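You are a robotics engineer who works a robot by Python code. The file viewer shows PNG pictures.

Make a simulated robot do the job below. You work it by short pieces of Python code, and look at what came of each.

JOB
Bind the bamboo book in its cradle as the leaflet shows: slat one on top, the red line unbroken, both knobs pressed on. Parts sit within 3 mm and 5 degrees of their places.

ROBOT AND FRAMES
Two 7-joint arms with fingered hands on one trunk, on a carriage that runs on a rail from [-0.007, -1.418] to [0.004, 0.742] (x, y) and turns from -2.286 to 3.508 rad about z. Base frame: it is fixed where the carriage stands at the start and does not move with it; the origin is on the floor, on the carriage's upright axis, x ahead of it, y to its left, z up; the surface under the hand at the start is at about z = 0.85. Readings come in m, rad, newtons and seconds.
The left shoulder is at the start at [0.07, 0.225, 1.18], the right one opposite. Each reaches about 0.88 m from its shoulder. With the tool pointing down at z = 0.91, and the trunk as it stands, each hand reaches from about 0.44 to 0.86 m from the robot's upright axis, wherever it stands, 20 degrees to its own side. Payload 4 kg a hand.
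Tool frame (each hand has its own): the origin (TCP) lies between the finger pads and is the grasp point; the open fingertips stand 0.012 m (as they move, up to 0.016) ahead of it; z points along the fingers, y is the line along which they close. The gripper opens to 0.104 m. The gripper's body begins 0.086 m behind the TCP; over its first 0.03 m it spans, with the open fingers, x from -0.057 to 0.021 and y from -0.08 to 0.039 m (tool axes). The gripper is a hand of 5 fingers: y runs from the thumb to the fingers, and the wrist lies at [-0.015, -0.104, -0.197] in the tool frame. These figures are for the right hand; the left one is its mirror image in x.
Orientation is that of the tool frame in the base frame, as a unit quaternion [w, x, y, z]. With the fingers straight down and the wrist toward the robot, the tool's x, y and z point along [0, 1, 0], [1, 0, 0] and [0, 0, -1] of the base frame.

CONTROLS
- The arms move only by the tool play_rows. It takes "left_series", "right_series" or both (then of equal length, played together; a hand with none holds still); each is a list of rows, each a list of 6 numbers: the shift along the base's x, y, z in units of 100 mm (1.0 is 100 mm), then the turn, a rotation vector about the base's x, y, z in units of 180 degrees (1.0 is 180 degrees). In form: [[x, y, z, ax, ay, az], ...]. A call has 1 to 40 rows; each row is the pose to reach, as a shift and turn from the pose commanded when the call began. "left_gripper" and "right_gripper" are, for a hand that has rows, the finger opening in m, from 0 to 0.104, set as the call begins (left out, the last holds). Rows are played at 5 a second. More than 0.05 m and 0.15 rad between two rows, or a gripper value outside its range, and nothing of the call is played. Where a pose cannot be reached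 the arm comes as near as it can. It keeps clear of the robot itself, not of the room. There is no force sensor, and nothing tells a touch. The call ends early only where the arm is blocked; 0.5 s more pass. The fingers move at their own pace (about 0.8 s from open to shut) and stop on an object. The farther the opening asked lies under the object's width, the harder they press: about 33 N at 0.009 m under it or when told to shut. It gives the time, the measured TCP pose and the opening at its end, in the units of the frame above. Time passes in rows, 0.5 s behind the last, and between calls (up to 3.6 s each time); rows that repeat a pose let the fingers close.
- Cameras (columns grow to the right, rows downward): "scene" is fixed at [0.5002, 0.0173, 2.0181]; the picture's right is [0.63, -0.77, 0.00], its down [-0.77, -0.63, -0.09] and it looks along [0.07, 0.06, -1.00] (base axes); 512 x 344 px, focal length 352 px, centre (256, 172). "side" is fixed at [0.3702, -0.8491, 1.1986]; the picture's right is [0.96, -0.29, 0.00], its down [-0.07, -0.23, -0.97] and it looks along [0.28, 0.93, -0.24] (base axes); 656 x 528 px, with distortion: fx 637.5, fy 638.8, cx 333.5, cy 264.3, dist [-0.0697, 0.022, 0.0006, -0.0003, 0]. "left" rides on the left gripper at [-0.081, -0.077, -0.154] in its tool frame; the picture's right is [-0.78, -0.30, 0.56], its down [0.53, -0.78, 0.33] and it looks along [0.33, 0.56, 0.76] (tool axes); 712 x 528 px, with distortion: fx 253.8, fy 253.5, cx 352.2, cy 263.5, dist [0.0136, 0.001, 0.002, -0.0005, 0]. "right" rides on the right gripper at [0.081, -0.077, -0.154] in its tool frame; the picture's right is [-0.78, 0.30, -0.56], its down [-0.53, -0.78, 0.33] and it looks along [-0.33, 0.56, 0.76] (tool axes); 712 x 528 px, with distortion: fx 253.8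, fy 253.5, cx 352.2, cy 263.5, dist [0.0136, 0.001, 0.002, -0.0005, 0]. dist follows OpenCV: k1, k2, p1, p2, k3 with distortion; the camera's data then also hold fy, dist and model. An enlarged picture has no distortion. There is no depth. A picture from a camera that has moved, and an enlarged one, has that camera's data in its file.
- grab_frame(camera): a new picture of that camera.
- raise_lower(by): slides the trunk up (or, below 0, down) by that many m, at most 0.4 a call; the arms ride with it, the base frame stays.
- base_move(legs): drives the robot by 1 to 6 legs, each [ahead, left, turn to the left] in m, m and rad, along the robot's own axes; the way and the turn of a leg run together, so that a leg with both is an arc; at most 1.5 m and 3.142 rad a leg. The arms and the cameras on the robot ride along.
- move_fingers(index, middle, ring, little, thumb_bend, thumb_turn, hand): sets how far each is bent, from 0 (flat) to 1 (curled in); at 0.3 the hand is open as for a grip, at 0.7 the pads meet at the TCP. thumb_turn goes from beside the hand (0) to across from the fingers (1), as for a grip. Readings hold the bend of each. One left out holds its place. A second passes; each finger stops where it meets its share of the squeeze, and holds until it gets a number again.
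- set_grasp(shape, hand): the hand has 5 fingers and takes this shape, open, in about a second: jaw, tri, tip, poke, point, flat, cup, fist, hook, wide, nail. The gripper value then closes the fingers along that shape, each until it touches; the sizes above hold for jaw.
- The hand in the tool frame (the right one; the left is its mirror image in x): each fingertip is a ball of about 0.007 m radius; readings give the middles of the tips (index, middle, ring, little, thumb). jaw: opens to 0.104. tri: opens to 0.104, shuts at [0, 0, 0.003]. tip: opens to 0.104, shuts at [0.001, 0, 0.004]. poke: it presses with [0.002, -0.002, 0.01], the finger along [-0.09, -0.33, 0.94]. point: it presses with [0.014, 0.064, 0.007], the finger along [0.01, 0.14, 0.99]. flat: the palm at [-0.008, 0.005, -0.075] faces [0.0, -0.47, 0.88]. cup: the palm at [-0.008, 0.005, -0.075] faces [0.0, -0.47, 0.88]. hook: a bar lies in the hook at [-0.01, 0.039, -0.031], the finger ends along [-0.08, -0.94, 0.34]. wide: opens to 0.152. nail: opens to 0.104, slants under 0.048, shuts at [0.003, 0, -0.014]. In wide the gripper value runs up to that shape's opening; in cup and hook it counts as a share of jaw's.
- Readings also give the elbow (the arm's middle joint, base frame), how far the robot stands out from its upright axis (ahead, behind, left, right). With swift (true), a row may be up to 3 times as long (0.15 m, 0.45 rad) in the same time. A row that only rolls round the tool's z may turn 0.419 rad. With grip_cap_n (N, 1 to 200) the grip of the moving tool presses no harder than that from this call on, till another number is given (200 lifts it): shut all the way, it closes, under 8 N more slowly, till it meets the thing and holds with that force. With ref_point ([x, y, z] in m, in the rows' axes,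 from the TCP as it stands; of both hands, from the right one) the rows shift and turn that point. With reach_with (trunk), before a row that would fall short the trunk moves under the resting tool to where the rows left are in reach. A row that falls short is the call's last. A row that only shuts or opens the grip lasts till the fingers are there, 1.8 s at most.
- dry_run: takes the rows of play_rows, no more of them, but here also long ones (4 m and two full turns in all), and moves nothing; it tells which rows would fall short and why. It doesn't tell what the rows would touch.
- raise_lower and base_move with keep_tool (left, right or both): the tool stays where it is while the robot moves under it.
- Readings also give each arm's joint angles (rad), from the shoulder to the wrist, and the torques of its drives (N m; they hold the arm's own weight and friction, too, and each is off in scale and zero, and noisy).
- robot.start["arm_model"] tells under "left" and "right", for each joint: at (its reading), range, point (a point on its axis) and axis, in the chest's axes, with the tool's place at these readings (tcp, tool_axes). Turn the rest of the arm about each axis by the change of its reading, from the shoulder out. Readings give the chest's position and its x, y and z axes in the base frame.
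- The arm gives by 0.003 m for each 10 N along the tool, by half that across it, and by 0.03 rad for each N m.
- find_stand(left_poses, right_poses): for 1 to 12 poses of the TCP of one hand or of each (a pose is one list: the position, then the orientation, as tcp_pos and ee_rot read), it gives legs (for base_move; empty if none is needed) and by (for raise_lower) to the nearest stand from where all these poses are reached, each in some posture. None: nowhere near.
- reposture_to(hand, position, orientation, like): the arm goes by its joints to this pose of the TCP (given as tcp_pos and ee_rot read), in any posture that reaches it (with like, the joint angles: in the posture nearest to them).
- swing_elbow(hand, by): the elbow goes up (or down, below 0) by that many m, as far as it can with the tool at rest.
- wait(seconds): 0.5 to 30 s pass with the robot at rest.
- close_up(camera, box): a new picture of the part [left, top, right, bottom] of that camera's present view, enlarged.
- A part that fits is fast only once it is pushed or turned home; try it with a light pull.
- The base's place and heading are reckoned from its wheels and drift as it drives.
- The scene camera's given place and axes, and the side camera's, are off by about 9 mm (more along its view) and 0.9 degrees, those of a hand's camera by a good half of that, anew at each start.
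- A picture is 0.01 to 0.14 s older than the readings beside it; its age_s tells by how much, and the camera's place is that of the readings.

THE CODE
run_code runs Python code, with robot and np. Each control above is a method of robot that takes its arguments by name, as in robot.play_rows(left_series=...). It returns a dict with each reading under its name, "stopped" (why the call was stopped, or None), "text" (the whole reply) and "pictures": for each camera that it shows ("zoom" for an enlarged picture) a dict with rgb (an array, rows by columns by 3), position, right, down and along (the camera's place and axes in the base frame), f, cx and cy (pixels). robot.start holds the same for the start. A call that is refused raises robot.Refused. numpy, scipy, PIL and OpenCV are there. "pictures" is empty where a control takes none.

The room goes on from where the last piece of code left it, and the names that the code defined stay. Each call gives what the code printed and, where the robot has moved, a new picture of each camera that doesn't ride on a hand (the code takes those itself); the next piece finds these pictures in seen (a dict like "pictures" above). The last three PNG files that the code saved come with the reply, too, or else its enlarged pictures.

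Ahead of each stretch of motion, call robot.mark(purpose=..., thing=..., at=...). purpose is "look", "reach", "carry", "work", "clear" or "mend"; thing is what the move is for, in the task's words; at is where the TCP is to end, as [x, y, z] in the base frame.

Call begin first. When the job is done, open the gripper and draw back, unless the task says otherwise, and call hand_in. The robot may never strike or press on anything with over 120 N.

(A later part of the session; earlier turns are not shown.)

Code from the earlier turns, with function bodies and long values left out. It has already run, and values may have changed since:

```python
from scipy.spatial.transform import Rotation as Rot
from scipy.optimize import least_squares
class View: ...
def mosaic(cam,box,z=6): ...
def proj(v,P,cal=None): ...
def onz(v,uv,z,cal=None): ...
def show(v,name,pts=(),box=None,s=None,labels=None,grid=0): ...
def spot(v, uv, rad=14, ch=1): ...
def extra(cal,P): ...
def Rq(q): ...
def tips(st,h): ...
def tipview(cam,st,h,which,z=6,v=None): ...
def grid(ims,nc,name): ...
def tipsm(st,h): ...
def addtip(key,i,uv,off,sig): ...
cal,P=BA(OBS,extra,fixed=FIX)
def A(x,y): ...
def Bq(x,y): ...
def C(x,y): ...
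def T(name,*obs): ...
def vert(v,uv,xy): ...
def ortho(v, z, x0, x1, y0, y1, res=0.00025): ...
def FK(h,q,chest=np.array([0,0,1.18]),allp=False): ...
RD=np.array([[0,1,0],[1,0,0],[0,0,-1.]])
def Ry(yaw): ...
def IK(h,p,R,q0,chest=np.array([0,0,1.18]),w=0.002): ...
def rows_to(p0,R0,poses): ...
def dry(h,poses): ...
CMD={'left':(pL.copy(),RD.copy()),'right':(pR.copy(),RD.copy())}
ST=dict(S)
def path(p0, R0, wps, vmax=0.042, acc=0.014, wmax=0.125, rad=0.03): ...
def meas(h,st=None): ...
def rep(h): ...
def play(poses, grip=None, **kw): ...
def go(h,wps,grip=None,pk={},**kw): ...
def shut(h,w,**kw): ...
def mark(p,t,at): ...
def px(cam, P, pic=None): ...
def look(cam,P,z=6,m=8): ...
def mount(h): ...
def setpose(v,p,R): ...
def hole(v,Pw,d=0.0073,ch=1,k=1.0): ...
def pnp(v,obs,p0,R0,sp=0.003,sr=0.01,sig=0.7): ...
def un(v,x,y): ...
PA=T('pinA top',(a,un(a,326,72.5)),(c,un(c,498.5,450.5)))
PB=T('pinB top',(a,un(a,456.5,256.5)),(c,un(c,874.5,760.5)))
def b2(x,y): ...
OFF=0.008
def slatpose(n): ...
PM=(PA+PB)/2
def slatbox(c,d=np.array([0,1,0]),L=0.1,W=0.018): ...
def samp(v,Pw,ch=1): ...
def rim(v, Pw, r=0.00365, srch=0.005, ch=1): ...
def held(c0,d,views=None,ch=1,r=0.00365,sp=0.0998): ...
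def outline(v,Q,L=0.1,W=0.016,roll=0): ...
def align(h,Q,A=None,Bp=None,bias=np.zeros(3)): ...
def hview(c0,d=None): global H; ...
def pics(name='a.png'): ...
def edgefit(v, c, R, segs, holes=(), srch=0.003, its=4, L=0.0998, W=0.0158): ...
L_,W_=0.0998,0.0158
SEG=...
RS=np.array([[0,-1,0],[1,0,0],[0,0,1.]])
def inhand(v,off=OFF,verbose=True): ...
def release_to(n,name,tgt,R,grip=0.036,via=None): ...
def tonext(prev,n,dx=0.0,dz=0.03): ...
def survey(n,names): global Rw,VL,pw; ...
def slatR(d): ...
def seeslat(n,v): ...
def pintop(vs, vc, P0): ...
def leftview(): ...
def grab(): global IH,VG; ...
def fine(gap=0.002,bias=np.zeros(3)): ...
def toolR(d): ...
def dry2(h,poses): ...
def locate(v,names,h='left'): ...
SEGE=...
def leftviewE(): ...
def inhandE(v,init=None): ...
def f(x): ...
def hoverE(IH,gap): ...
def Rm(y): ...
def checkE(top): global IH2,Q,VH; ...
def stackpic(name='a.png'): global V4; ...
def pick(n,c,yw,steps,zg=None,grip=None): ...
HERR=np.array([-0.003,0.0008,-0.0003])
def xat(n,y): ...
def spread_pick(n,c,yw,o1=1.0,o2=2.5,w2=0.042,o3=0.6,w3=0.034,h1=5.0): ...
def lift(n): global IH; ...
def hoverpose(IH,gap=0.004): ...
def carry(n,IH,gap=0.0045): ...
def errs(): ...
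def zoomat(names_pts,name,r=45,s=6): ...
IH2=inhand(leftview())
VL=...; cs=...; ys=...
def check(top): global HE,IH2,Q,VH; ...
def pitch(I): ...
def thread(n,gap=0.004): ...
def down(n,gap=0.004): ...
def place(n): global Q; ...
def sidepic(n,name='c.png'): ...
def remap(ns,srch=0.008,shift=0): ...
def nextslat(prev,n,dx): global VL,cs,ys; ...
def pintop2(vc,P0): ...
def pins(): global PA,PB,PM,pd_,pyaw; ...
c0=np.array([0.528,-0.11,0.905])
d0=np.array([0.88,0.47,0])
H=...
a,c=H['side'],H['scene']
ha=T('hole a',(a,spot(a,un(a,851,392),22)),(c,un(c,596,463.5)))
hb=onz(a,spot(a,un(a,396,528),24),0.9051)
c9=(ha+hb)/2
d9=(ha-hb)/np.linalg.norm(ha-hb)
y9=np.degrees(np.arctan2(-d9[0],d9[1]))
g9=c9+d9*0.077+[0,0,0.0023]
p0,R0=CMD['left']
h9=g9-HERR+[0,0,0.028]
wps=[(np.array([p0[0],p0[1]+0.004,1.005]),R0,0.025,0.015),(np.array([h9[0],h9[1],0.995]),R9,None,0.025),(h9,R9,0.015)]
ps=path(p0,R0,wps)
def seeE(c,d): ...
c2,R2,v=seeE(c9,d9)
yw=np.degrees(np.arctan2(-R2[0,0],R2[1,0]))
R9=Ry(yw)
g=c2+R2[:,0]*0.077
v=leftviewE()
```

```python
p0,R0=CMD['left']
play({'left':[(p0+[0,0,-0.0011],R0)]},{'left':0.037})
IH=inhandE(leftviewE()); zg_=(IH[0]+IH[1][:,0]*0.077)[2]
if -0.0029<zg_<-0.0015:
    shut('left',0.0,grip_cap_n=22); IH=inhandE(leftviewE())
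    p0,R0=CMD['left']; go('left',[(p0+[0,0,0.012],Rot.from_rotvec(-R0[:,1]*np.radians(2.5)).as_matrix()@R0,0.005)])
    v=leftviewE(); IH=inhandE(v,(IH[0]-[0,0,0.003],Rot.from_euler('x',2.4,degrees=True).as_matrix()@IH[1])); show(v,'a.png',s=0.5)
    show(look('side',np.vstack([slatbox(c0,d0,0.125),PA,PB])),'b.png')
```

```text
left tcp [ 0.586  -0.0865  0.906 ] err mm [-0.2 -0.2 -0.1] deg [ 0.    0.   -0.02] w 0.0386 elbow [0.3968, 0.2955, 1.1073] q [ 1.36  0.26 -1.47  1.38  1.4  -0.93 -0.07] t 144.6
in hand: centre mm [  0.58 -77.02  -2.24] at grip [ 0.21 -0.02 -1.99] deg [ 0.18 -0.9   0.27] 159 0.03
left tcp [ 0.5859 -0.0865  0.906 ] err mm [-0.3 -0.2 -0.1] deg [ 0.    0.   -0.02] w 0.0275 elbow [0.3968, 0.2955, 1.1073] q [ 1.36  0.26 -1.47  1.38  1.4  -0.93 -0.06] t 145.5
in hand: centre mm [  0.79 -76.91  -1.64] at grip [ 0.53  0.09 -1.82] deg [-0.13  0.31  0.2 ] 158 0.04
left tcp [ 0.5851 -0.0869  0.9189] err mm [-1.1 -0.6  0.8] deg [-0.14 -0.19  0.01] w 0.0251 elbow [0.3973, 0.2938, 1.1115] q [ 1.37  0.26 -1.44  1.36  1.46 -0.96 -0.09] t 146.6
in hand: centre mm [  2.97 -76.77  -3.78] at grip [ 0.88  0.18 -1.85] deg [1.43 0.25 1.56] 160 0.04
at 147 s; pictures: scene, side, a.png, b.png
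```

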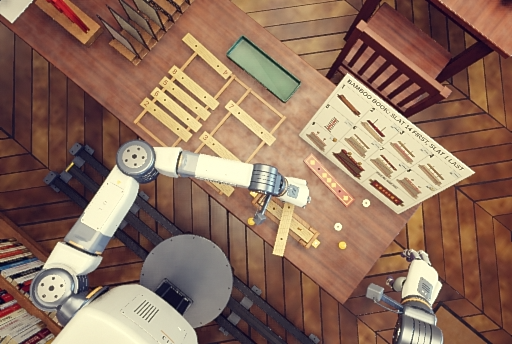

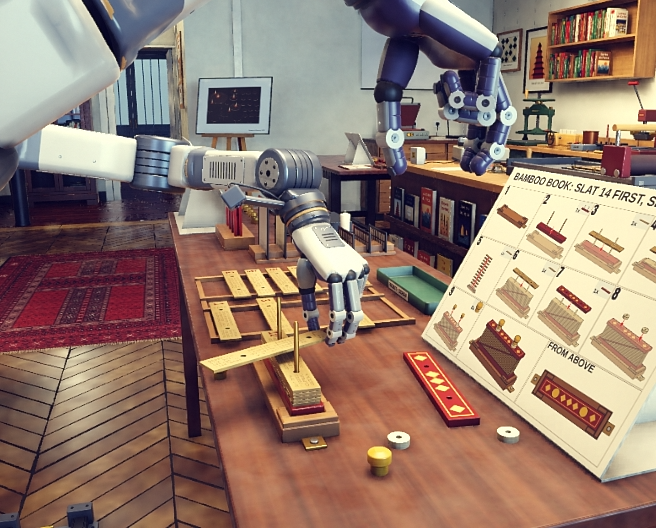

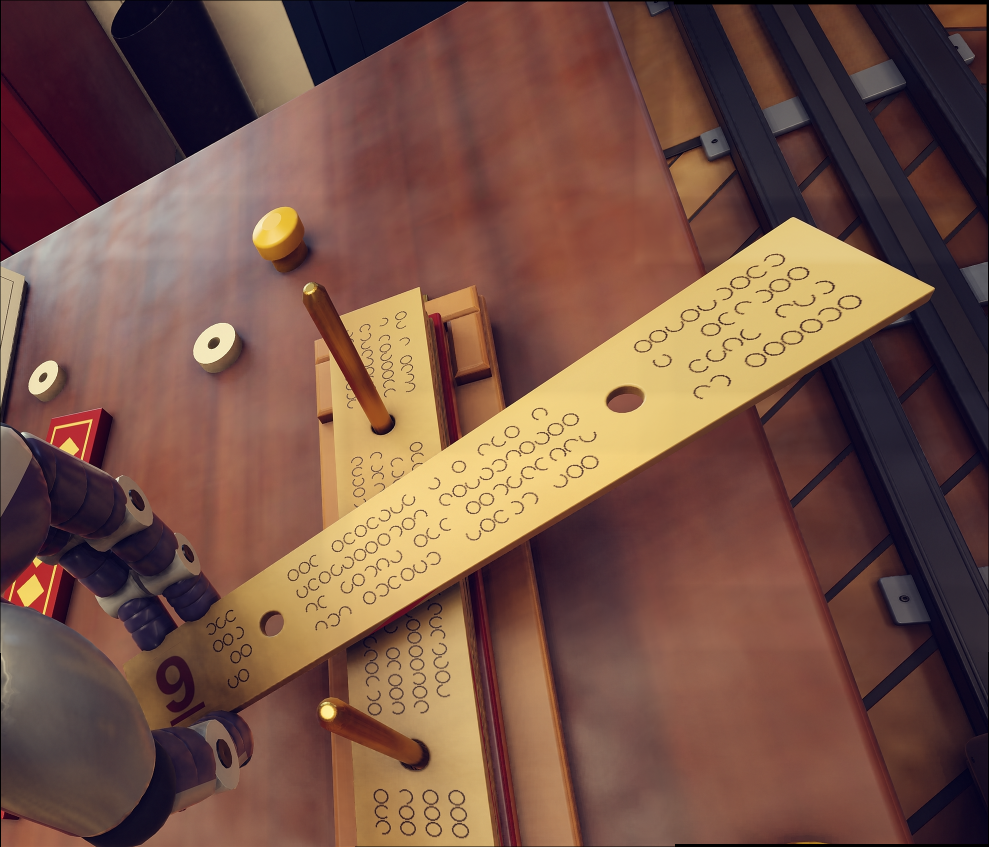

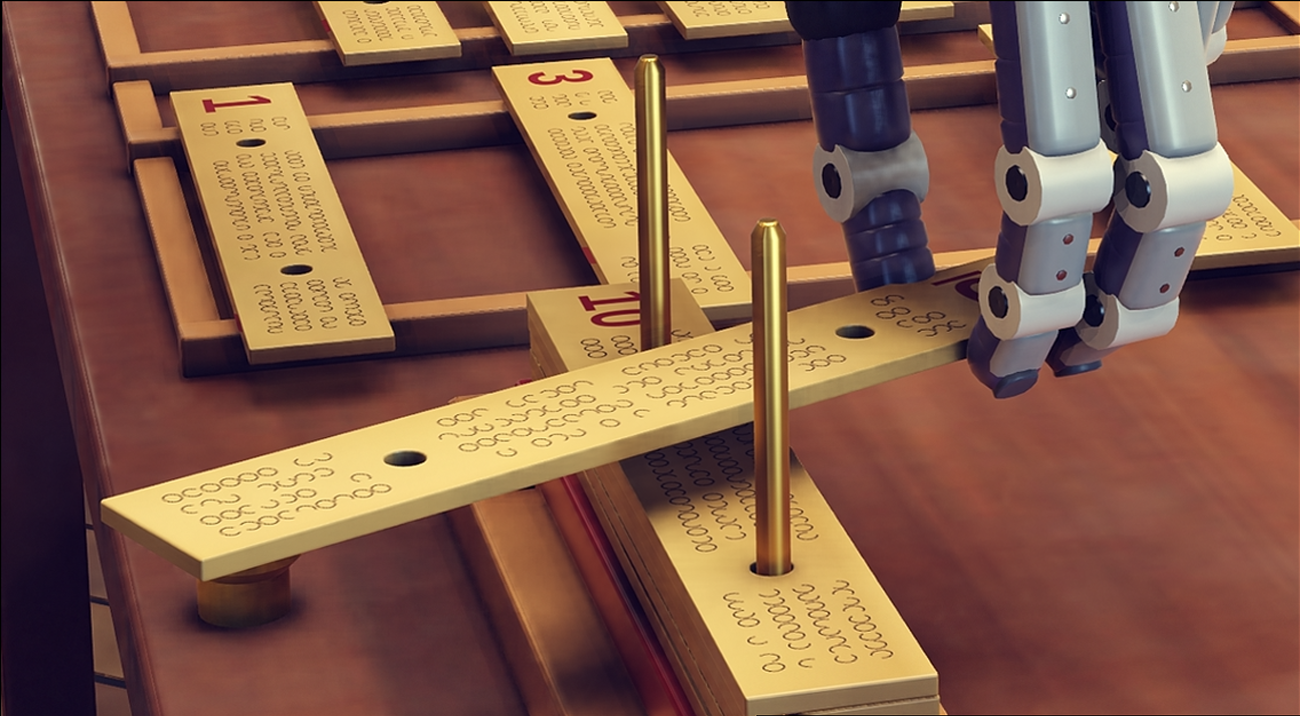

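```python
pins()
def held(c0,d,views=None,ch=1,r=0.00365,sp=0.0998):
    global GOOD
    views=views or H; obs=[]
    for k,sg in enumerate((1,-1)):
        for cam in ('scene','side'):
            x=rim(views[cam],c0+d*0.05*sg,r=r,ch=ch)
            if x is None or x[1]<25 or abs(x[2]-r)>0.0005: print('  no hole',cam,k,None if x is None else np.round(x[1:],4)); continue
            obs.append((k,views[cam],x[0]))
    def f(x):
        Q=x.reshape(2,3); return np.concatenate([(proj(v,Q[k])-uv)/(0.2 if v.cam=='scene' else 0.4) for k,v,uv in obs]+[[(np.linalg.norm(Q[0]-Q[1])-sp)/0.0001],(x-x0)/0.01])
    x0=np.concatenate([c0+d*0.05,c0-d*0.05]); s=least_squares(f,x0,x_scale=0.001); Q=s.x.reshape(2,3); e=np.abs(s.fun[:-6]).max()
    GOOD=len(obs)==4 and e<4.5
    print('holes',Q[0],Q[1],'n',len(obs),'res',e.round(2),'vs pins mm',((Q[0]-PA)*1000).round(2),((Q[1]-PB)*1000).round(2))
    return Q
HERR=np.array([-0.0026,0.0009,0.0])
hov,Rh,top=hoverE(IH,0.007); p0,R0=CMD['left']
mark('carry','slat 9 onto the pins',[hov[0],hov[1],0.911])
go('left',[(np.array([p0[0],p0[1],1.0]),R0,0.02,0.012),(hov+[0,0,0.03],Rh,None,0.012),(hov,Rh,0.009)])
Q=checkE(top)
```

```text
pin [ 0.528  -0.0633  0.9632] moved mm [-0.02  0.03  0.  ] 171.4
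pin [ 0.5274 -0.1629  0.9632] moved mm [-0.02  0.03  0.  ] 159.6
left tcp [ 0.53   -0.0371  0.9757] err mm [ 0.1  0.  -0.4] deg [ 0.21  0.09 -0.05] w 0.0254 elbow [0.4009, 0.3056, 1.1696] q [ 1.55  0.3  -1.57  1.85  0.91 -1.53  1.54] t 150.9
holes [ 0.5282 -0.0635  0.9744] [ 0.5267 -0.1631  0.9732] n 4 res 2.46 vs pins mm [ 0.21 -0.18 11.16] [-0.76 -0.19  9.99]
in hand: centre mm [  2.14 -77.02  -4.67] at grip [ 0.71 -0.08 -1.82] deg [2.12 0.31 1.07] 154 0.07
at 151 s; pictures: scene, side, a.png
```

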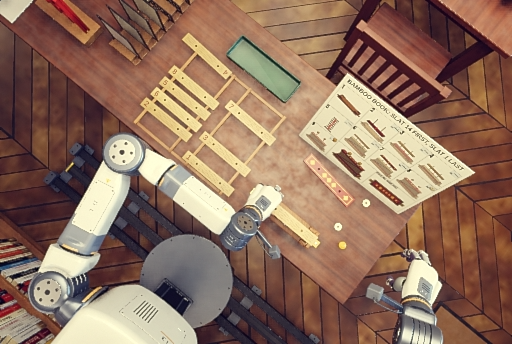

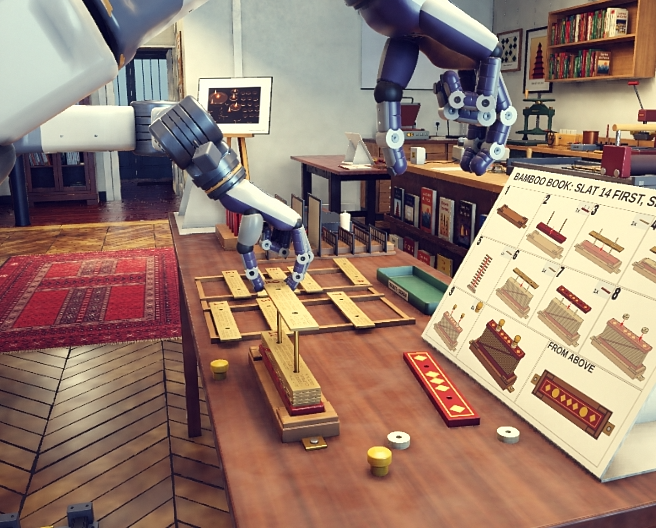

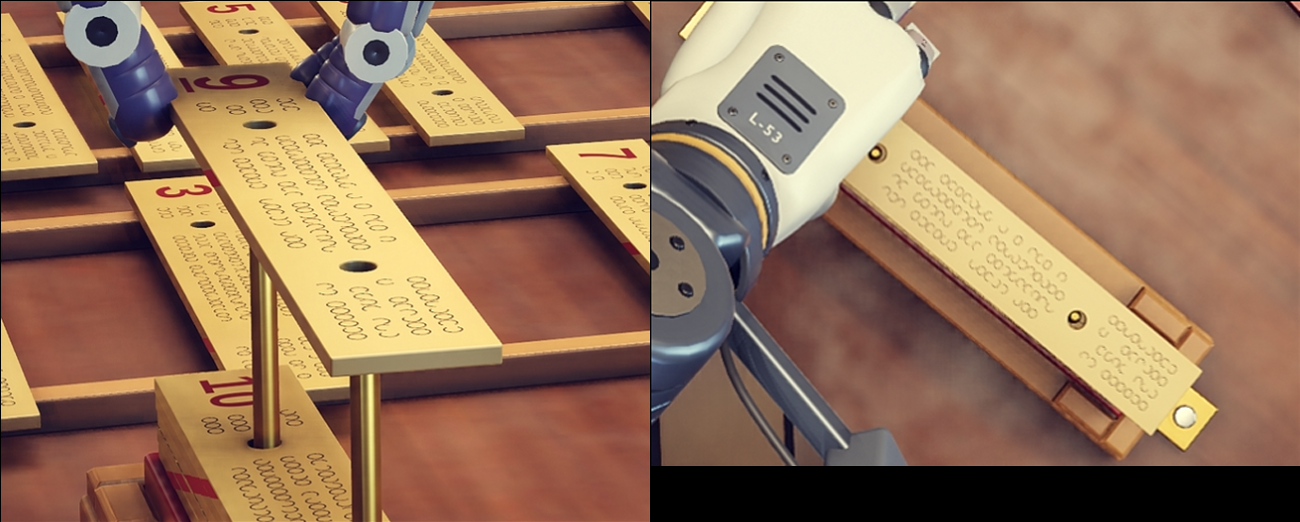

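```python
IH=IH2
p1,R1,zt=align('left',Q); zt2=PM[2]+0.0058
go('left',[(p1+[0,0,-0.002],R1,0.003,0.001),(p1+[0,0,zt2-zt],R1,0.003)])
Q=checkE(np.array([PM[0],PM[1],zt2]))
if GOOD and np.linalg.norm(errs(),axis=1).max()<0.0009:
    IH=IH2; p0,R0=CMD['left']; zt=Q.mean(0)[2]; z1=PM[2]-0.007; p0=p0+np.append(-errs().mean(0)*0.7,0); pit0=pitch(IH2)
    go('left',[(p0+[0,0,-0.002],R0,0.002,0.001),(p0+[0,0,z1-zt],R0,0.003)])
    Q=checkE(np.array([PM[0],PM[1],z1]))
    if abs(pitch(IH2)-pit0)<2 and Q[:,2].max()<PM[2]-0.002:
        go('left',[(p0+[0,0,0.909-zt],R0,0.010)]); sidepic(9,'b.png')
```

```text
correct mm [0.27 0.19 0.  ] deg [-0.68  0.    0.56]
left tcp [ 0.5284 -0.0369  0.9697] err mm [-1.  -0.  -0.7] deg [0.25 0.11 0.04] w 0.0245 elbow [0.3991, 0.306, 1.1663] q [ 1.54  0.3  -1.57  1.86  0.89 -1.52  1.56] t 151.7
holes [ 0.5265 -0.0627  0.9685] [ 0.5234 -0.1624  0.9684] n 4 res 0.77 vs pins mm [-1.52  0.59  5.25] [-4.07  0.5   5.2 ]
in hand: centre mm [ -0.   -76.57  -4.81] at grip [ 0.42  0.37 -1.87] deg [ 2.19  0.08 -0.31] 160 0.04
at 152 s; pictures: scene, side, a.png
```

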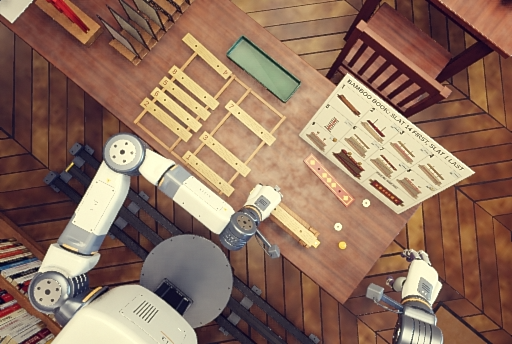

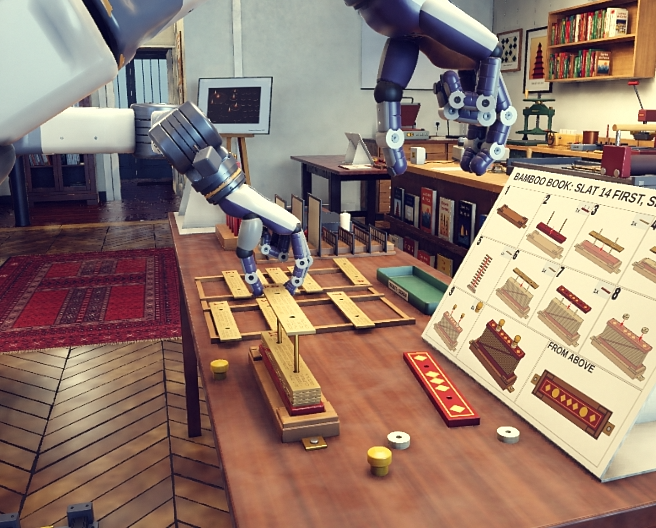

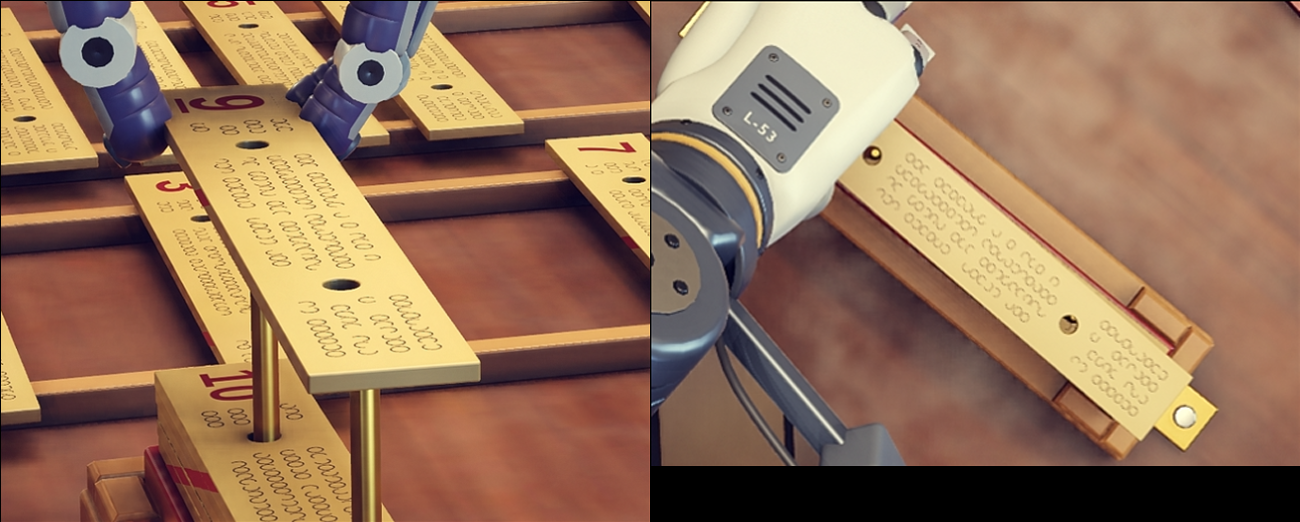

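```python
IH=IH2
p1,R1,zt=align('left',Q)
go('left',[(p1,R1,0.003)])
Q=checkE(np.array([PM[0],PM[1],zt]))
def threadE(n):
    global Q,IH
    IH=IH2; p0,R0=CMD['left']; zt=Q.mean(0)[2]; z1=PM[2]-0.007; p0=p0+np.append(-errs().mean(0)*0.7,0); pit0=pitch(IH2)
    go('left',[(p0+[0,0,-0.002],R0,0.002,0.001),(p0+[0,0,z1-zt],R0,0.003)])
    Q=checkE(np.array([PM[0],PM[1],z1]))
    if abs(pitch(IH2)-pit0)<2 and Q[:,2].max()<PM[2]-0.002:
        go('left',[(p0+[0,0,0.881+0.004*(15-n)+0.004-zt],R0,0.010)]); sidepic(n,'b.png'); return True
    return False
if GOOD and np.linalg.norm(errs(),axis=1).max()<0.001: print(threadE(9))
```

```text
correct mm [ 2.79 -0.55  0.  ] deg [-0.04  0.    1.46]
left tcp [ 0.5295 -0.0378  0.9695] err mm [-0.8 -0.4 -0.9] deg [ 0.04 -0.1   0.12] w 0.025 elbow [0.4043, 0.3068, 1.1662] q [ 1.54  0.3  -1.57  1.86  0.89 -1.54  1.58] t 152.7
holes [ 0.5282 -0.0629  0.9683] [ 0.5293 -0.1626  0.9667] n 4 res 1.44 vs pins mm [0.18 0.45 5.03] [1.85 0.27 3.44]
in hand: centre mm [  0.83 -76.55  -5.82] at grip [ 0.14  0.33 -1.55] deg [ 3.18 -0.26  0.5 ] 154 0.03
at 153 s; pictures: scene, side, a.png
```

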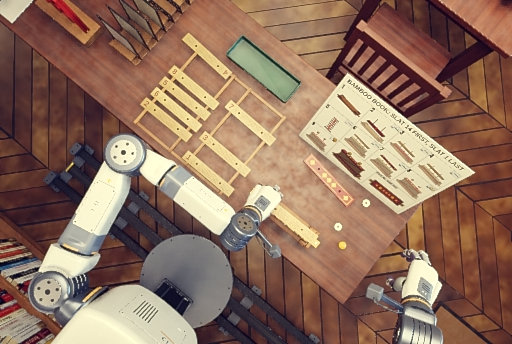

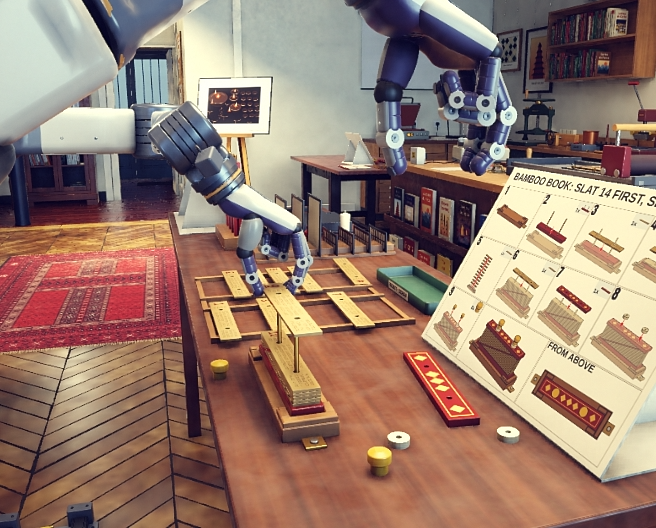

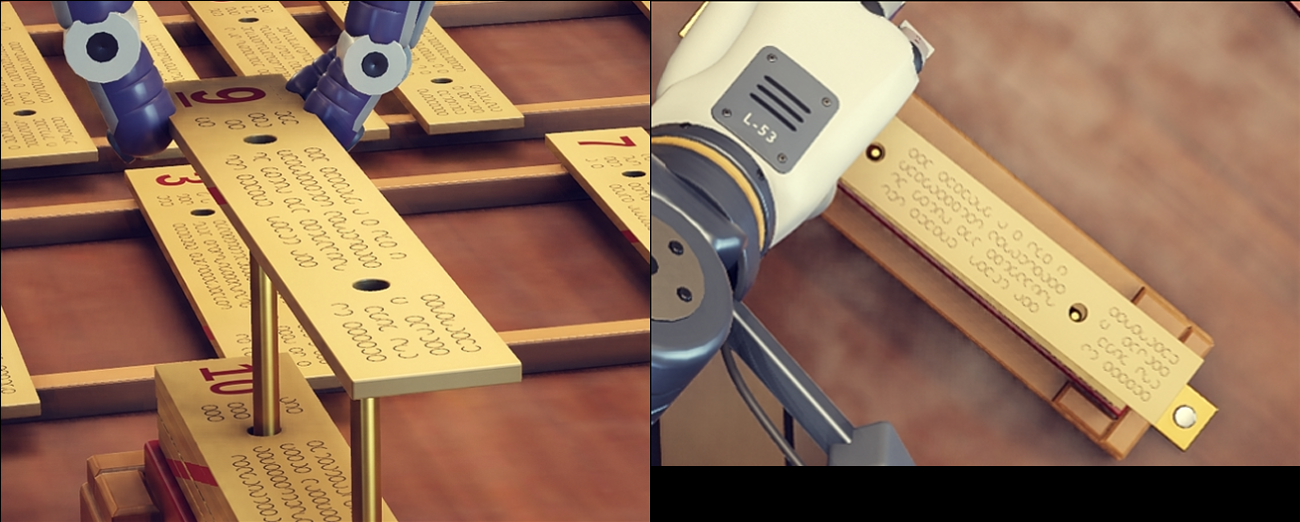

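```python
IH=IH2; p0,R0=CMD['left']; D=Rot.from_euler('z',-0.95,degrees=True).as_matrix()
p1=Q[0]+D@(p0-Q[0])+[0,-0.0002,0]; R1=D@R0
play({'left':[(p1,R1),(p1+[0,0,-0.001],R1),(p1+[0,0,-0.003],R1),(p1+[0,0,-0.005],R1),(p1+[0,0,-0.007],R1),(p1+[0,0,-0.009],R1)]})
Q=checkE(np.array([PM[0],PM[1],0.9585]))
```

```text
left tcp [ 0.5303 -0.0376  0.9614] err mm [-0.4 -0.   0. ] deg [ 0.12 -0.04  0.02] w 0.025 elbow [0.3992, 0.3067, 1.1627] q [ 1.52  0.3  -1.59  1.85  0.87 -1.51  1.58] t 154.3
holes [ 0.5286 -0.0631  0.9592] [ 0.5281 -0.1629  0.9574] n 4 res 1.44 vs pins mm [ 0.57  0.24 -4.03] [ 0.63  0.03 -5.86]
in hand: centre mm [  1.06 -76.62  -5.85] at grip [ 0.13  0.26 -1.57] deg [ 3.19 -0.4   0.68] 160 0.06
at 154 s; pictures: scene, side, a.png
```

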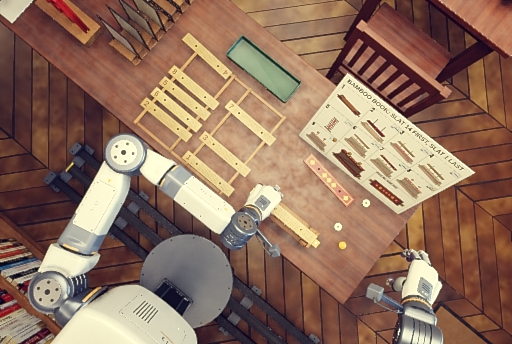

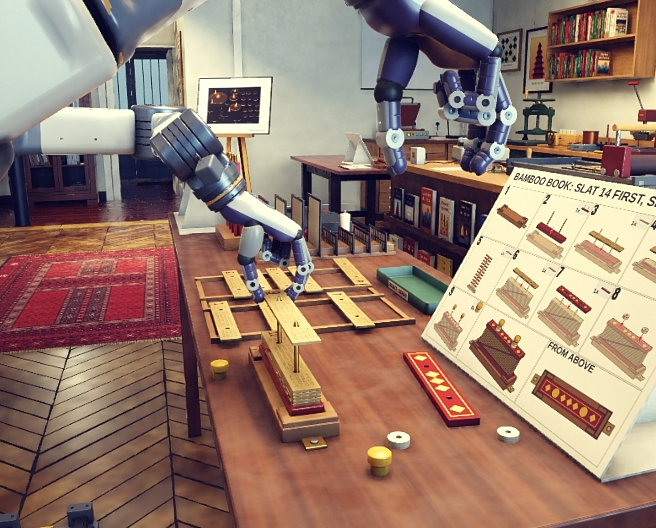

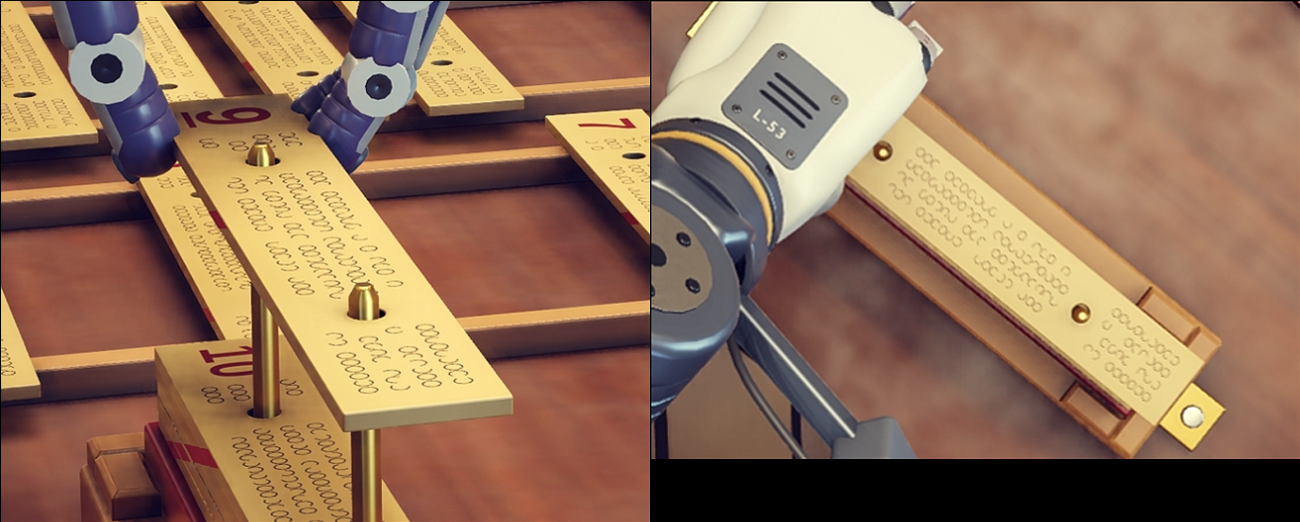

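```python
p0,R0=CMD['left']
go('left',[(p0+[-0.0003,-0.0002,0.9095-Q[0,2]],R0,0.010)]); sidepic(9)
I=inhandE(leftviewE(),IH2)
remap([3],0.012,-0.009); remap([8,5,6,2])
nextslat(9,8,0.003)
```

```text
left tcp [ 0.5298 -0.0376  0.912 ] err mm [-0.6  0.2  0.3] deg [ 0.12 -0.04  0.02] w 0.025 elbow [0.398, 0.3047, 1.1336] q [ 1.44  0.3  -1.64  1.83  0.77 -1.46  1.6 ] t 155.8
in hand: centre mm [  0.95 -76.48  -6.22] at grip [ 0.07  0.37 -1.46] deg [ 3.54 -0.26  0.64] 155 0.07
3 [-9.   0.3] [-10.7   0.3]
8 [-0.  -0.1] [0. 0.]
5 [-0.  -0.1] [0. 0.]
6 [0. 0.] [ 0. -0.]
2 [0.1 0. ] [0.1 0. ]
left tcp [0.6754 0.3855 0.895 ] err mm [-1.3  0.5 -0.5] deg [0.  0.  0.3] w 0.0355 elbow [0.2674, 0.4988, 1.1391] q [ 1.34  0.99 -1.49  1.36  1.19 -0.84  0.47] t 160.8
pin [ 0.528  -0.0633  0.9632] moved mm [0. 0. 0.] 164.4
pin [ 0.5274 -0.1629  0.9632] moved mm [0. 0. 0.] 159.8
raw dz mm -0.52 tilt [ 0.26 -0.91 -0.15] 99 0.04
slat seen at [0.6749 0.3929 0.8631] vs map mm [ 1.02 -0.17 -0.16]
-1.588892970861013 -1.436904804812553
at 161 s; pictures: scene, side, c.png, a.png
```

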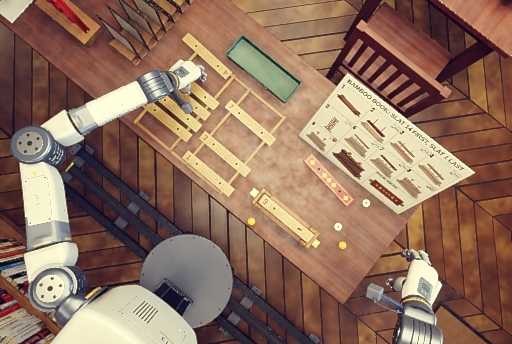

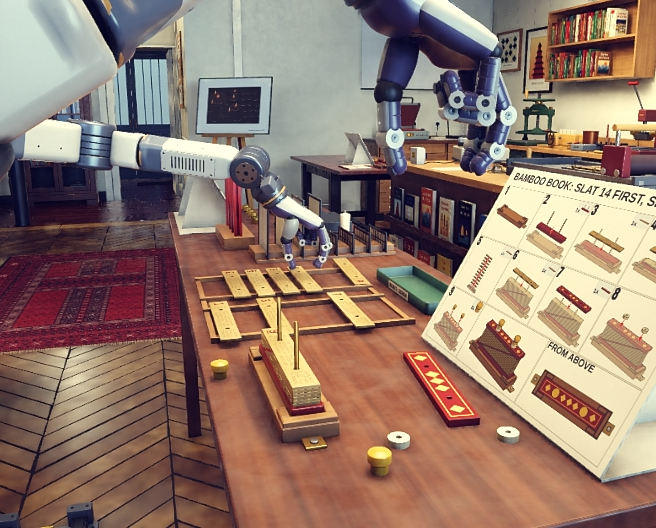

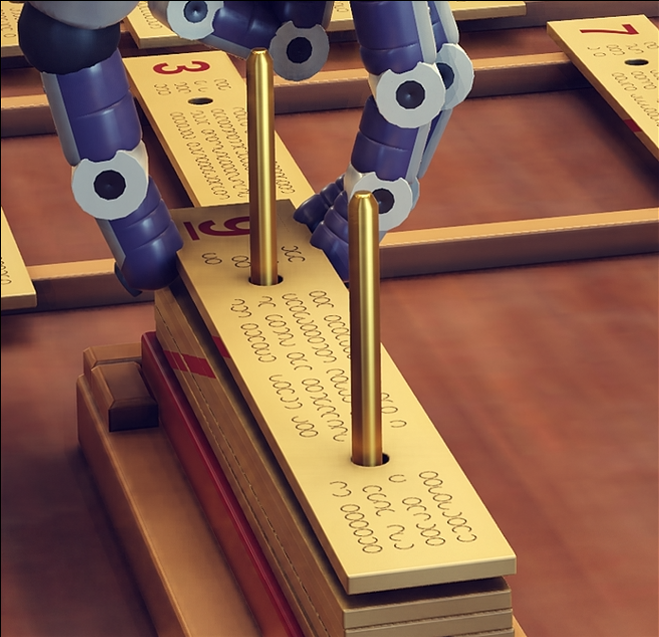

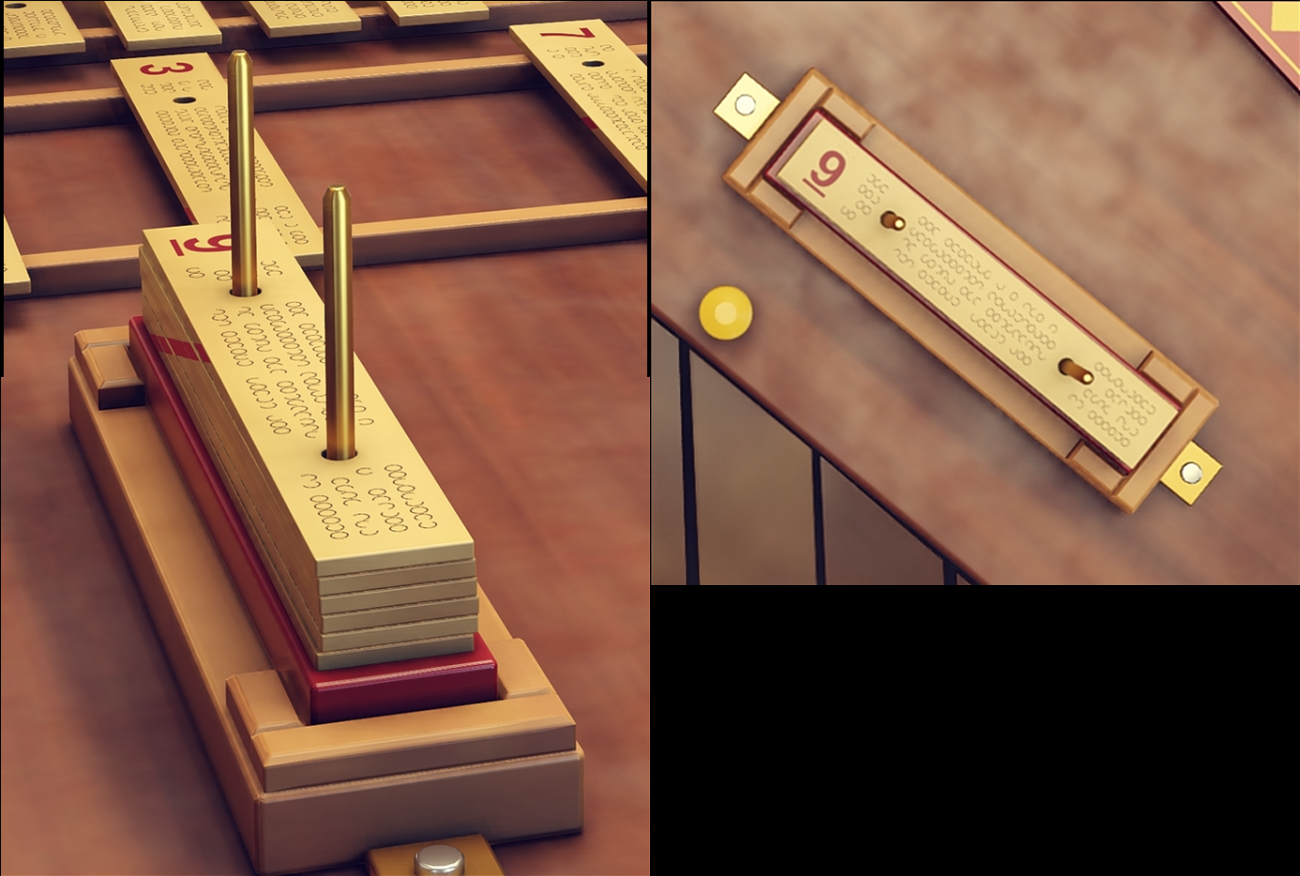

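```python
def inhand(v,off=OFF,verbose=True):
    global NFIT
    v2=View(); v2.__dict__.update(v.__dict__); setpose(v2,np.zeros(3),RD)
    c,R,n,e=edgefit(v2,np.array([0.0005,off,-0.002]),RS,SEG,[(-0.0499,0,0)]); NFIT=n if e<0.15 else 0
    rv=np.degrees(Rot.from_matrix(R@RS.T).as_rotvec())
    if verbose: print('in hand: centre mm',(c*1000).round(2),'deg',rv.round(2),n,round(e,2))
    return c,R
def depth(v):
    global IH
    IH=inhand(v,verbose=False)
    for it in range(2):
        if NFIT<70: print('BAD FIT'); return False
        z=IH[0][2]
        if -0.0031<=z<=-0.0018: return True
        dz=z+0.0024; dz+=0.0005 if dz>0 else -0.0001; p0,R0=CMD['left']
        play({'left':[(p0+[0,0,dz],R0)]}); IH=inhand(leftview())
    return -0.0031<=IH[0][2]<=-0.0018
def gripok(I):
    rv=np.degrees(Rot.from_matrix(I[1]@RS.T).as_rotvec())
    return NFIT>70 and -0.0032<I[0][2]<-0.0011 and abs(rv[1])<1.5 and ST['left_gripper_width']>0.02
def place(n):
    global Q
    Q=carry(n,IH)
    for it in range(3):
        if not(GOOD and NFIT>70 and ST['left_gripper_width']>0.02): print('BAD MEASURE'); return False
        e=np.linalg.norm(errs(),axis=1).max()
        if e>0.004 or abs(Q[0,2]-Q[1,2])>0.004: print('ODD'); return False
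        if e<0.0011 and abs(errs()[0,0]-errs()[1,0])<0.0008: break
        if it==2: print('NOT ALIGNED'); return False
        Q=fine(0.002)
    return thread(n)
def down(n,gap=0.004):
    p0,R0=CMD['left']; z2=0.881+0.004*(15-n)+gap; zt=Q.mean(0)[2]
    go('left',[(p0+np.append(-errs().mean(0)*0.5,z2-zt),R0,0.012)]); sidepic(n); return True
def take(n,v):
    if not depth(v): print('DEPTH'); return False
    grab()
    if not gripok(IH): print('GRIP'); return False
    if not(lift(n) and gripok(IH)): print('LIFT'); return False
    return place(n)
v=pick(8,cs,ys,[(3.3,4.4),(7,4.2),(6.3,0)],zg=cs[2]+0.0019)
ok=take(8,v); print(ok)
```

```text
left tcp [0.6804 0.3844 0.866 ] err mm [-0.6 -0.3  1. ] deg [ 0.08 -0.08 -0.19] w 0.0355 elbow [0.2741, 0.4934, 1.1254] q [ 1.32  0.96 -1.54  1.3   1.2  -0.77  0.46] t 162.6
in hand: centre mm [-2.34  8.96 -2.91] deg [ 0.27 -0.74  0.95] 99 0.02
left tcp [0.6803 0.3844 0.8662] err mm [-0.7 -0.3  1.2] deg [ 0.08 -0.08 -0.19] w 0.0271 elbow [0.2741, 0.4934, 1.1254] q [ 1.32  0.96 -1.54  1.3   1.2  -0.77  0.46] t 163.9
in hand: centre mm [ 0.84  8.64 -2.96] deg [ 0.28 -0.21  1.55] 99 0.03
left tcp [0.6796 0.3841 0.8853] err mm [-1.4 -0.6  0.3] deg [ 0.08 -0.08 -0.03] w 0.0279 elbow [0.2739, 0.4954, 1.1344] q [ 1.35  0.97 -1.52  1.33  1.21 -0.81  0.46] t 164.9
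in hand: centre mm [ 1.    8.95 -2.76] deg [0.74 0.85 0.38] 99 0.02
left tcp [ 0.5285 -0.1231  0.976 ] err mm [-0.7 -0.2  1.4] deg [ 0.01 -0.08 -0.26] w 0.0279 elbow [0.4108, 0.2189, 1.1733] q [ 1.52  0.03 -1.57  1.62  0.87 -1.56  1.58] t 169.3
holes [ 0.5278 -0.0642  0.9721] [ 0.5281 -0.1639  0.9723] n 4 res 1.68 vs pins mm [-0.2  -0.87  8.85] [ 0.68 -1.01  9.08]
in hand: centre mm [ 0.92  8.57 -2.86] deg [0.77 0.67 1.21] 95 0.03
hand err mm [-2.28  0.34  0.56] yaw -0.32
correct mm [-0.24  0.94  0.  ] deg [ 0.13 -0.   -0.51]
left tcp [ 0.5277 -0.1231  0.972 ] err mm [-1.2 -1.1  0.4] deg [-0.11 -0.08  0.25] w 0.0279 elbow [0.4123, 0.2154, 1.1733] q [ 1.52  0.04 -1.57  1.63  0.87 -1.56  1.58] t 170.1
holes [ 0.527  -0.0629  0.9693] [ 0.5272 -0.1627  0.9696] n 4 res 1.27 vs pins mm [-1.05  0.43  6.07] [-0.27  0.22  6.34]
in hand: centre mm [ 0.91  8.57 -2.84] deg [0.78 0.69 1.21] 96 0.02
hand err mm [-2.93  0.69  0.75] yaw 0.13
correct mm [ 0.66 -0.32  0.  ] deg [ 0.15 -0.   -0.45]
left tcp [ 0.5277 -0.1232  0.9719] err mm [-1.8 -0.9  0.5] deg [-0.18 -0.    0.22] w 0.0279 elbow [0.4113, 0.2164, 1.1708] q [ 1.52  0.04 -1.57  1.63  0.87 -1.56  1.57] t 170.5
holes [ 0.5271 -0.0631  0.969 ] [ 0.5272 -0.1629  0.9692] n 4 res 2.53 vs pins mm [-0.91  0.25  5.72] [-0.28  0.    6.  ]
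in hand: centre mm [ 0.82  8.62 -2.67] deg [0.6  0.93 1.14] 96 0.02
hand err mm [-3.42  0.78  0.44] yaw 0.56
bias mm [ 0.23 -0.07  0.  ]
left tcp [ 0.529  -0.1226  0.9597] err mm [-0.7 -0.2 -0.8] deg [-0.1  -0.09 -0.1 ] w 0.0265 elbow [0.4139, 0.2177, 1.1638] q [ 1.5   0.04 -1.59  1.62  0.85 -1.54  1.57] t 171.7
holes [ 0.5282 -0.0628  0.9585] [ 0.5266 -0.1625  0.9586] n 4 res 1.44 vs pins mm [ 0.23  0.57 -4.73] [-0.87  0.43 -4.66]
in hand: centre mm [-0.02  9.12 -2.03] deg [ 0.77 -0.55  1.03] 93 0.01
hand err mm [-2.59  0.69  0.1 ] yaw -0.07
left tcp [ 0.5286 -0.1231  0.9145] err mm [-1.3 -0.4 -0.5] deg [-0.26 -0.08 -0.1 ] w 0.0261 elbow [0.4066, 0.216, 1.1378] q [ 1.42  0.04 -1.64  1.6   0.77 -1.49  1.6 ] t 173.1
True
at 173 s; pictures: scene, side, a.png, c.png
```

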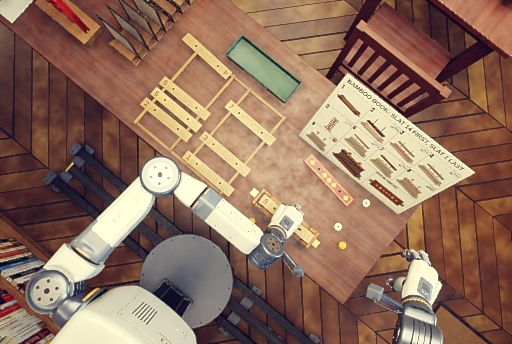

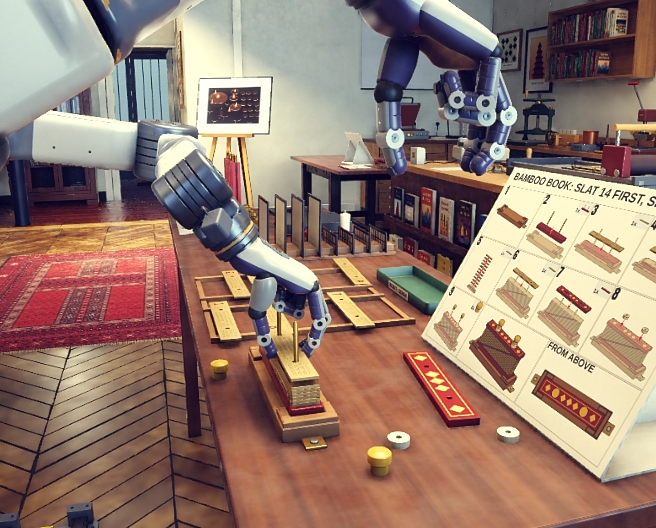

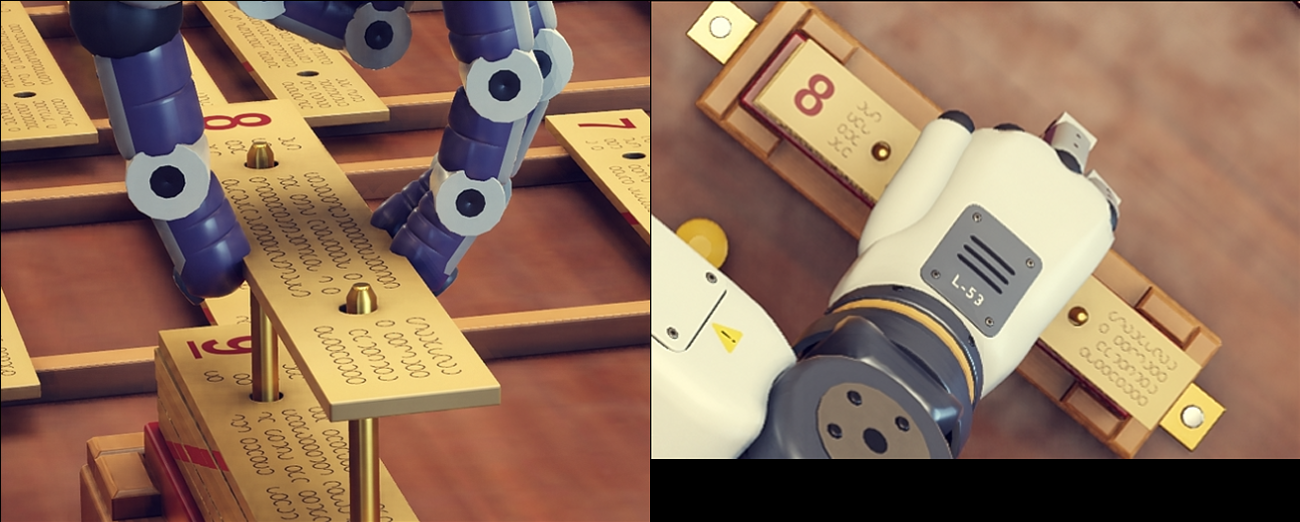

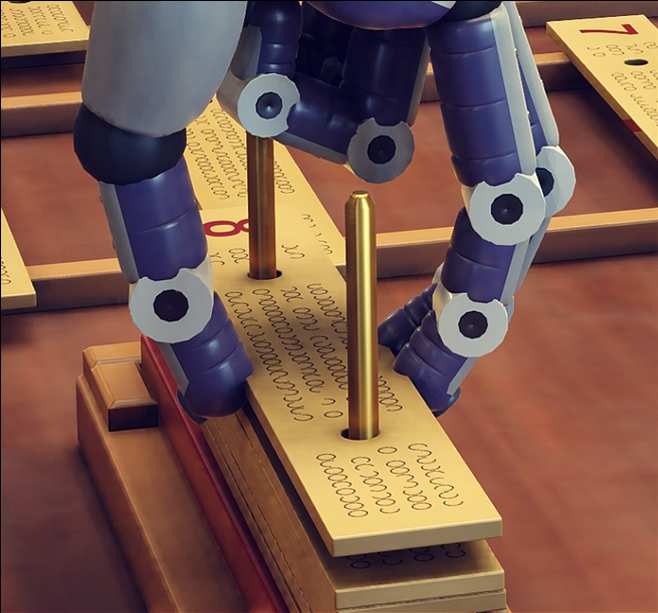

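```python
def tonext(prev,n,dx=0.0,dz=0.03,w=0.036):
    c,d,yw=slatpose(n); R=Ry(yw); g=c-d*OFF; g[2]=0.8655
    tgt=g+R[:,1]*dx+[0,0,dz]
    ps=release_to(n,f'slat {prev}',tgt,R)
    mark('reach',f'slat {n}, after letting go of slat {prev}',g)
    play({'left':ps},{'left':w})
def nextslat(prev,n,dx,w=0.036):
    global VL,cs,ys
    tonext(prev,n,dx,w=w); stackpic('b.png'); pins()
    VL=setpose(mosaic('left',[250,120,560,420],5),*CMD['left']); cs,ys=seeslat(n,VL); print(ys,slatpose(n)[2])
    return np.linalg.norm(cs-slatpose(n)[0])<0.004 and abs(ys-slatpose(n)[2])<0.7
def pickfree(n,c,yw,dz=0.0019):
    R=Ry(yw); g=c-R[:,0]*OFF; g[2]=c[2]+dz
    go('left',[(g+[0,0,0.014],R,0.012,0.006),(g,R,0.005)])
    v=leftview(); inhand(v); return v
ok=nextslat(8,7,0.0015,w=0.041)
if ok: v=pickfree(7,cs,ys); ok=take(7,v)
print(ok)
```

```text
left tcp [0.7016 0.1631 0.8936] err mm [ 0.1 -0.6 -1.9] deg [ 0.08 -0.08 -0.01] w 0.0404 elbow [0.3599, 0.398, 1.1318] q [ 1.38  0.58 -1.56  1.37  0.92 -1.01  0.93] t 177.6
pin [ 0.5278 -0.0633  0.9632] moved mm [-0.17  0.02  0.  ] 165.9
pin [ 0.527  -0.1628  0.9632] moved mm [-0.47  0.1   0.  ] 157.1
raw dz mm 0.42 tilt [ 0.07 -0.78  0.12] 99 0.02
slat seen at [0.7019 0.1728 0.8634] vs map mm [1.57 1.01 0.13]
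-1.9809383933548355 -2.0973684259798606
left tcp [0.7011 0.1642 0.8652] err mm [-0.5 -0.6 -0.1] deg [ 0.08 -0.08 -0.13] w 0.0404 elbow [0.3567, 0.3916, 1.1152] q [ 1.33  0.57 -1.56  1.34  0.88 -0.97  0.95] t 179.0
in hand: centre mm [-0.    7.66 -2.93] deg [ 0.15 -0.62  0.04] 99 0.04
left tcp [0.7008 0.1641 0.8652] err mm [-0.8 -0.7 -0.1] deg [-0.   -0.16 -0.13] w 0.0274 elbow [0.3567, 0.3916, 1.1152] q [ 1.33  0.57 -1.56  1.34  0.88 -0.97  0.95] t 180.5
in hand: centre mm [ 0.8   7.9  -2.58] deg [ 0.3  -0.01  0.35] 99 0.03
left tcp [0.7016 0.1642 0.8855] err mm [ 0.  -0.6  0.2] deg [-0.   -0.16 -0.13] w 0.0275 elbow [0.3621, 0.3966, 1.1253] q [ 1.36  0.58 -1.55  1.36  0.9  -1.    0.93] t 181.5
in hand: centre mm [ 0.82  7.88 -2.56] deg [0.75 0.1  0.12] 99 0.03
left tcp [ 0.5285 -0.1225  0.9746] err mm [-0.6 -0.7  0.2] deg [-0.06  0.16 -0.02] w 0.0276 elbow [0.4103, 0.2168, 1.1711] q [ 1.5   0.04 -1.55  1.62  0.86 -1.58  1.57] t 185.0
holes [ 0.5298 -0.0624  0.9709] [ 0.526  -0.1621  0.9721] n 4 res 1.46 vs pins mm [1.94 0.96 7.67] [-0.99  0.76  8.88]
in hand: centre mm [ 0.86  8.29 -2.62] deg [ 0.27  0.35 -1.53] 96 0.02
hand err mm [-2.17  1.36 -0.16] yaw -0.04
correct mm [-0.48 -0.86  0.  ] deg [ 0.69 -0.01  1.68]
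left tcp [ 0.5274 -0.1221  0.9718] err mm [-1.5  0.6 -0.2] deg [-0.02  0.09 -0.08] w 0.026 elbow [0.4082, 0.2115, 1.1674] q [ 1.5   0.02 -1.56  1.61  0.85 -1.6   1.59] t 186.1
holes [ 0.5274 -0.063   0.9696] [ 0.527  -0.1629  0.9697] n 4 res 1.01 vs pins mm [-0.46  0.28  6.38] [ 0.05 -0.06  6.47]
in hand: centre mm [ 0.83  8.1  -3.15] deg [ 0.25 -0.55 -1.06] 93 0.01
hand err mm [-2.38  1.59  0.8 ] yaw -0.21
bias mm [0.57 0.51 0.  ]
left tcp [ 0.5293 -0.1227  0.9617] err mm [-0.2 -0.6  1.1] deg [ 0.06  0.01 -0.04] w 0.0253 elbow [0.4102, 0.2144, 1.1603] q [ 1.51  0.02 -1.59  1.61  0.87 -1.58  1.61] t 187.6
  no hole side 0 [13.2569  0.0032  0.0005]
holes [ 0.5244 -0.0634  0.9859] [ 0.5261 -0.1593  0.9585] n 3 res 2.22 vs pins mm [-3.4  -0.06 22.66] [-0.88  3.49 -4.71]
in hand: centre mm [ 3.35  8.48 -9.46] deg [ 3.65 -3.02 -1.29] 95 0.57
hand err mm [-7.43  2.28 21.09] yaw 1.32
NOT THROUGH
False
at 188 s; pictures: scene, side, b.png, a.png
```

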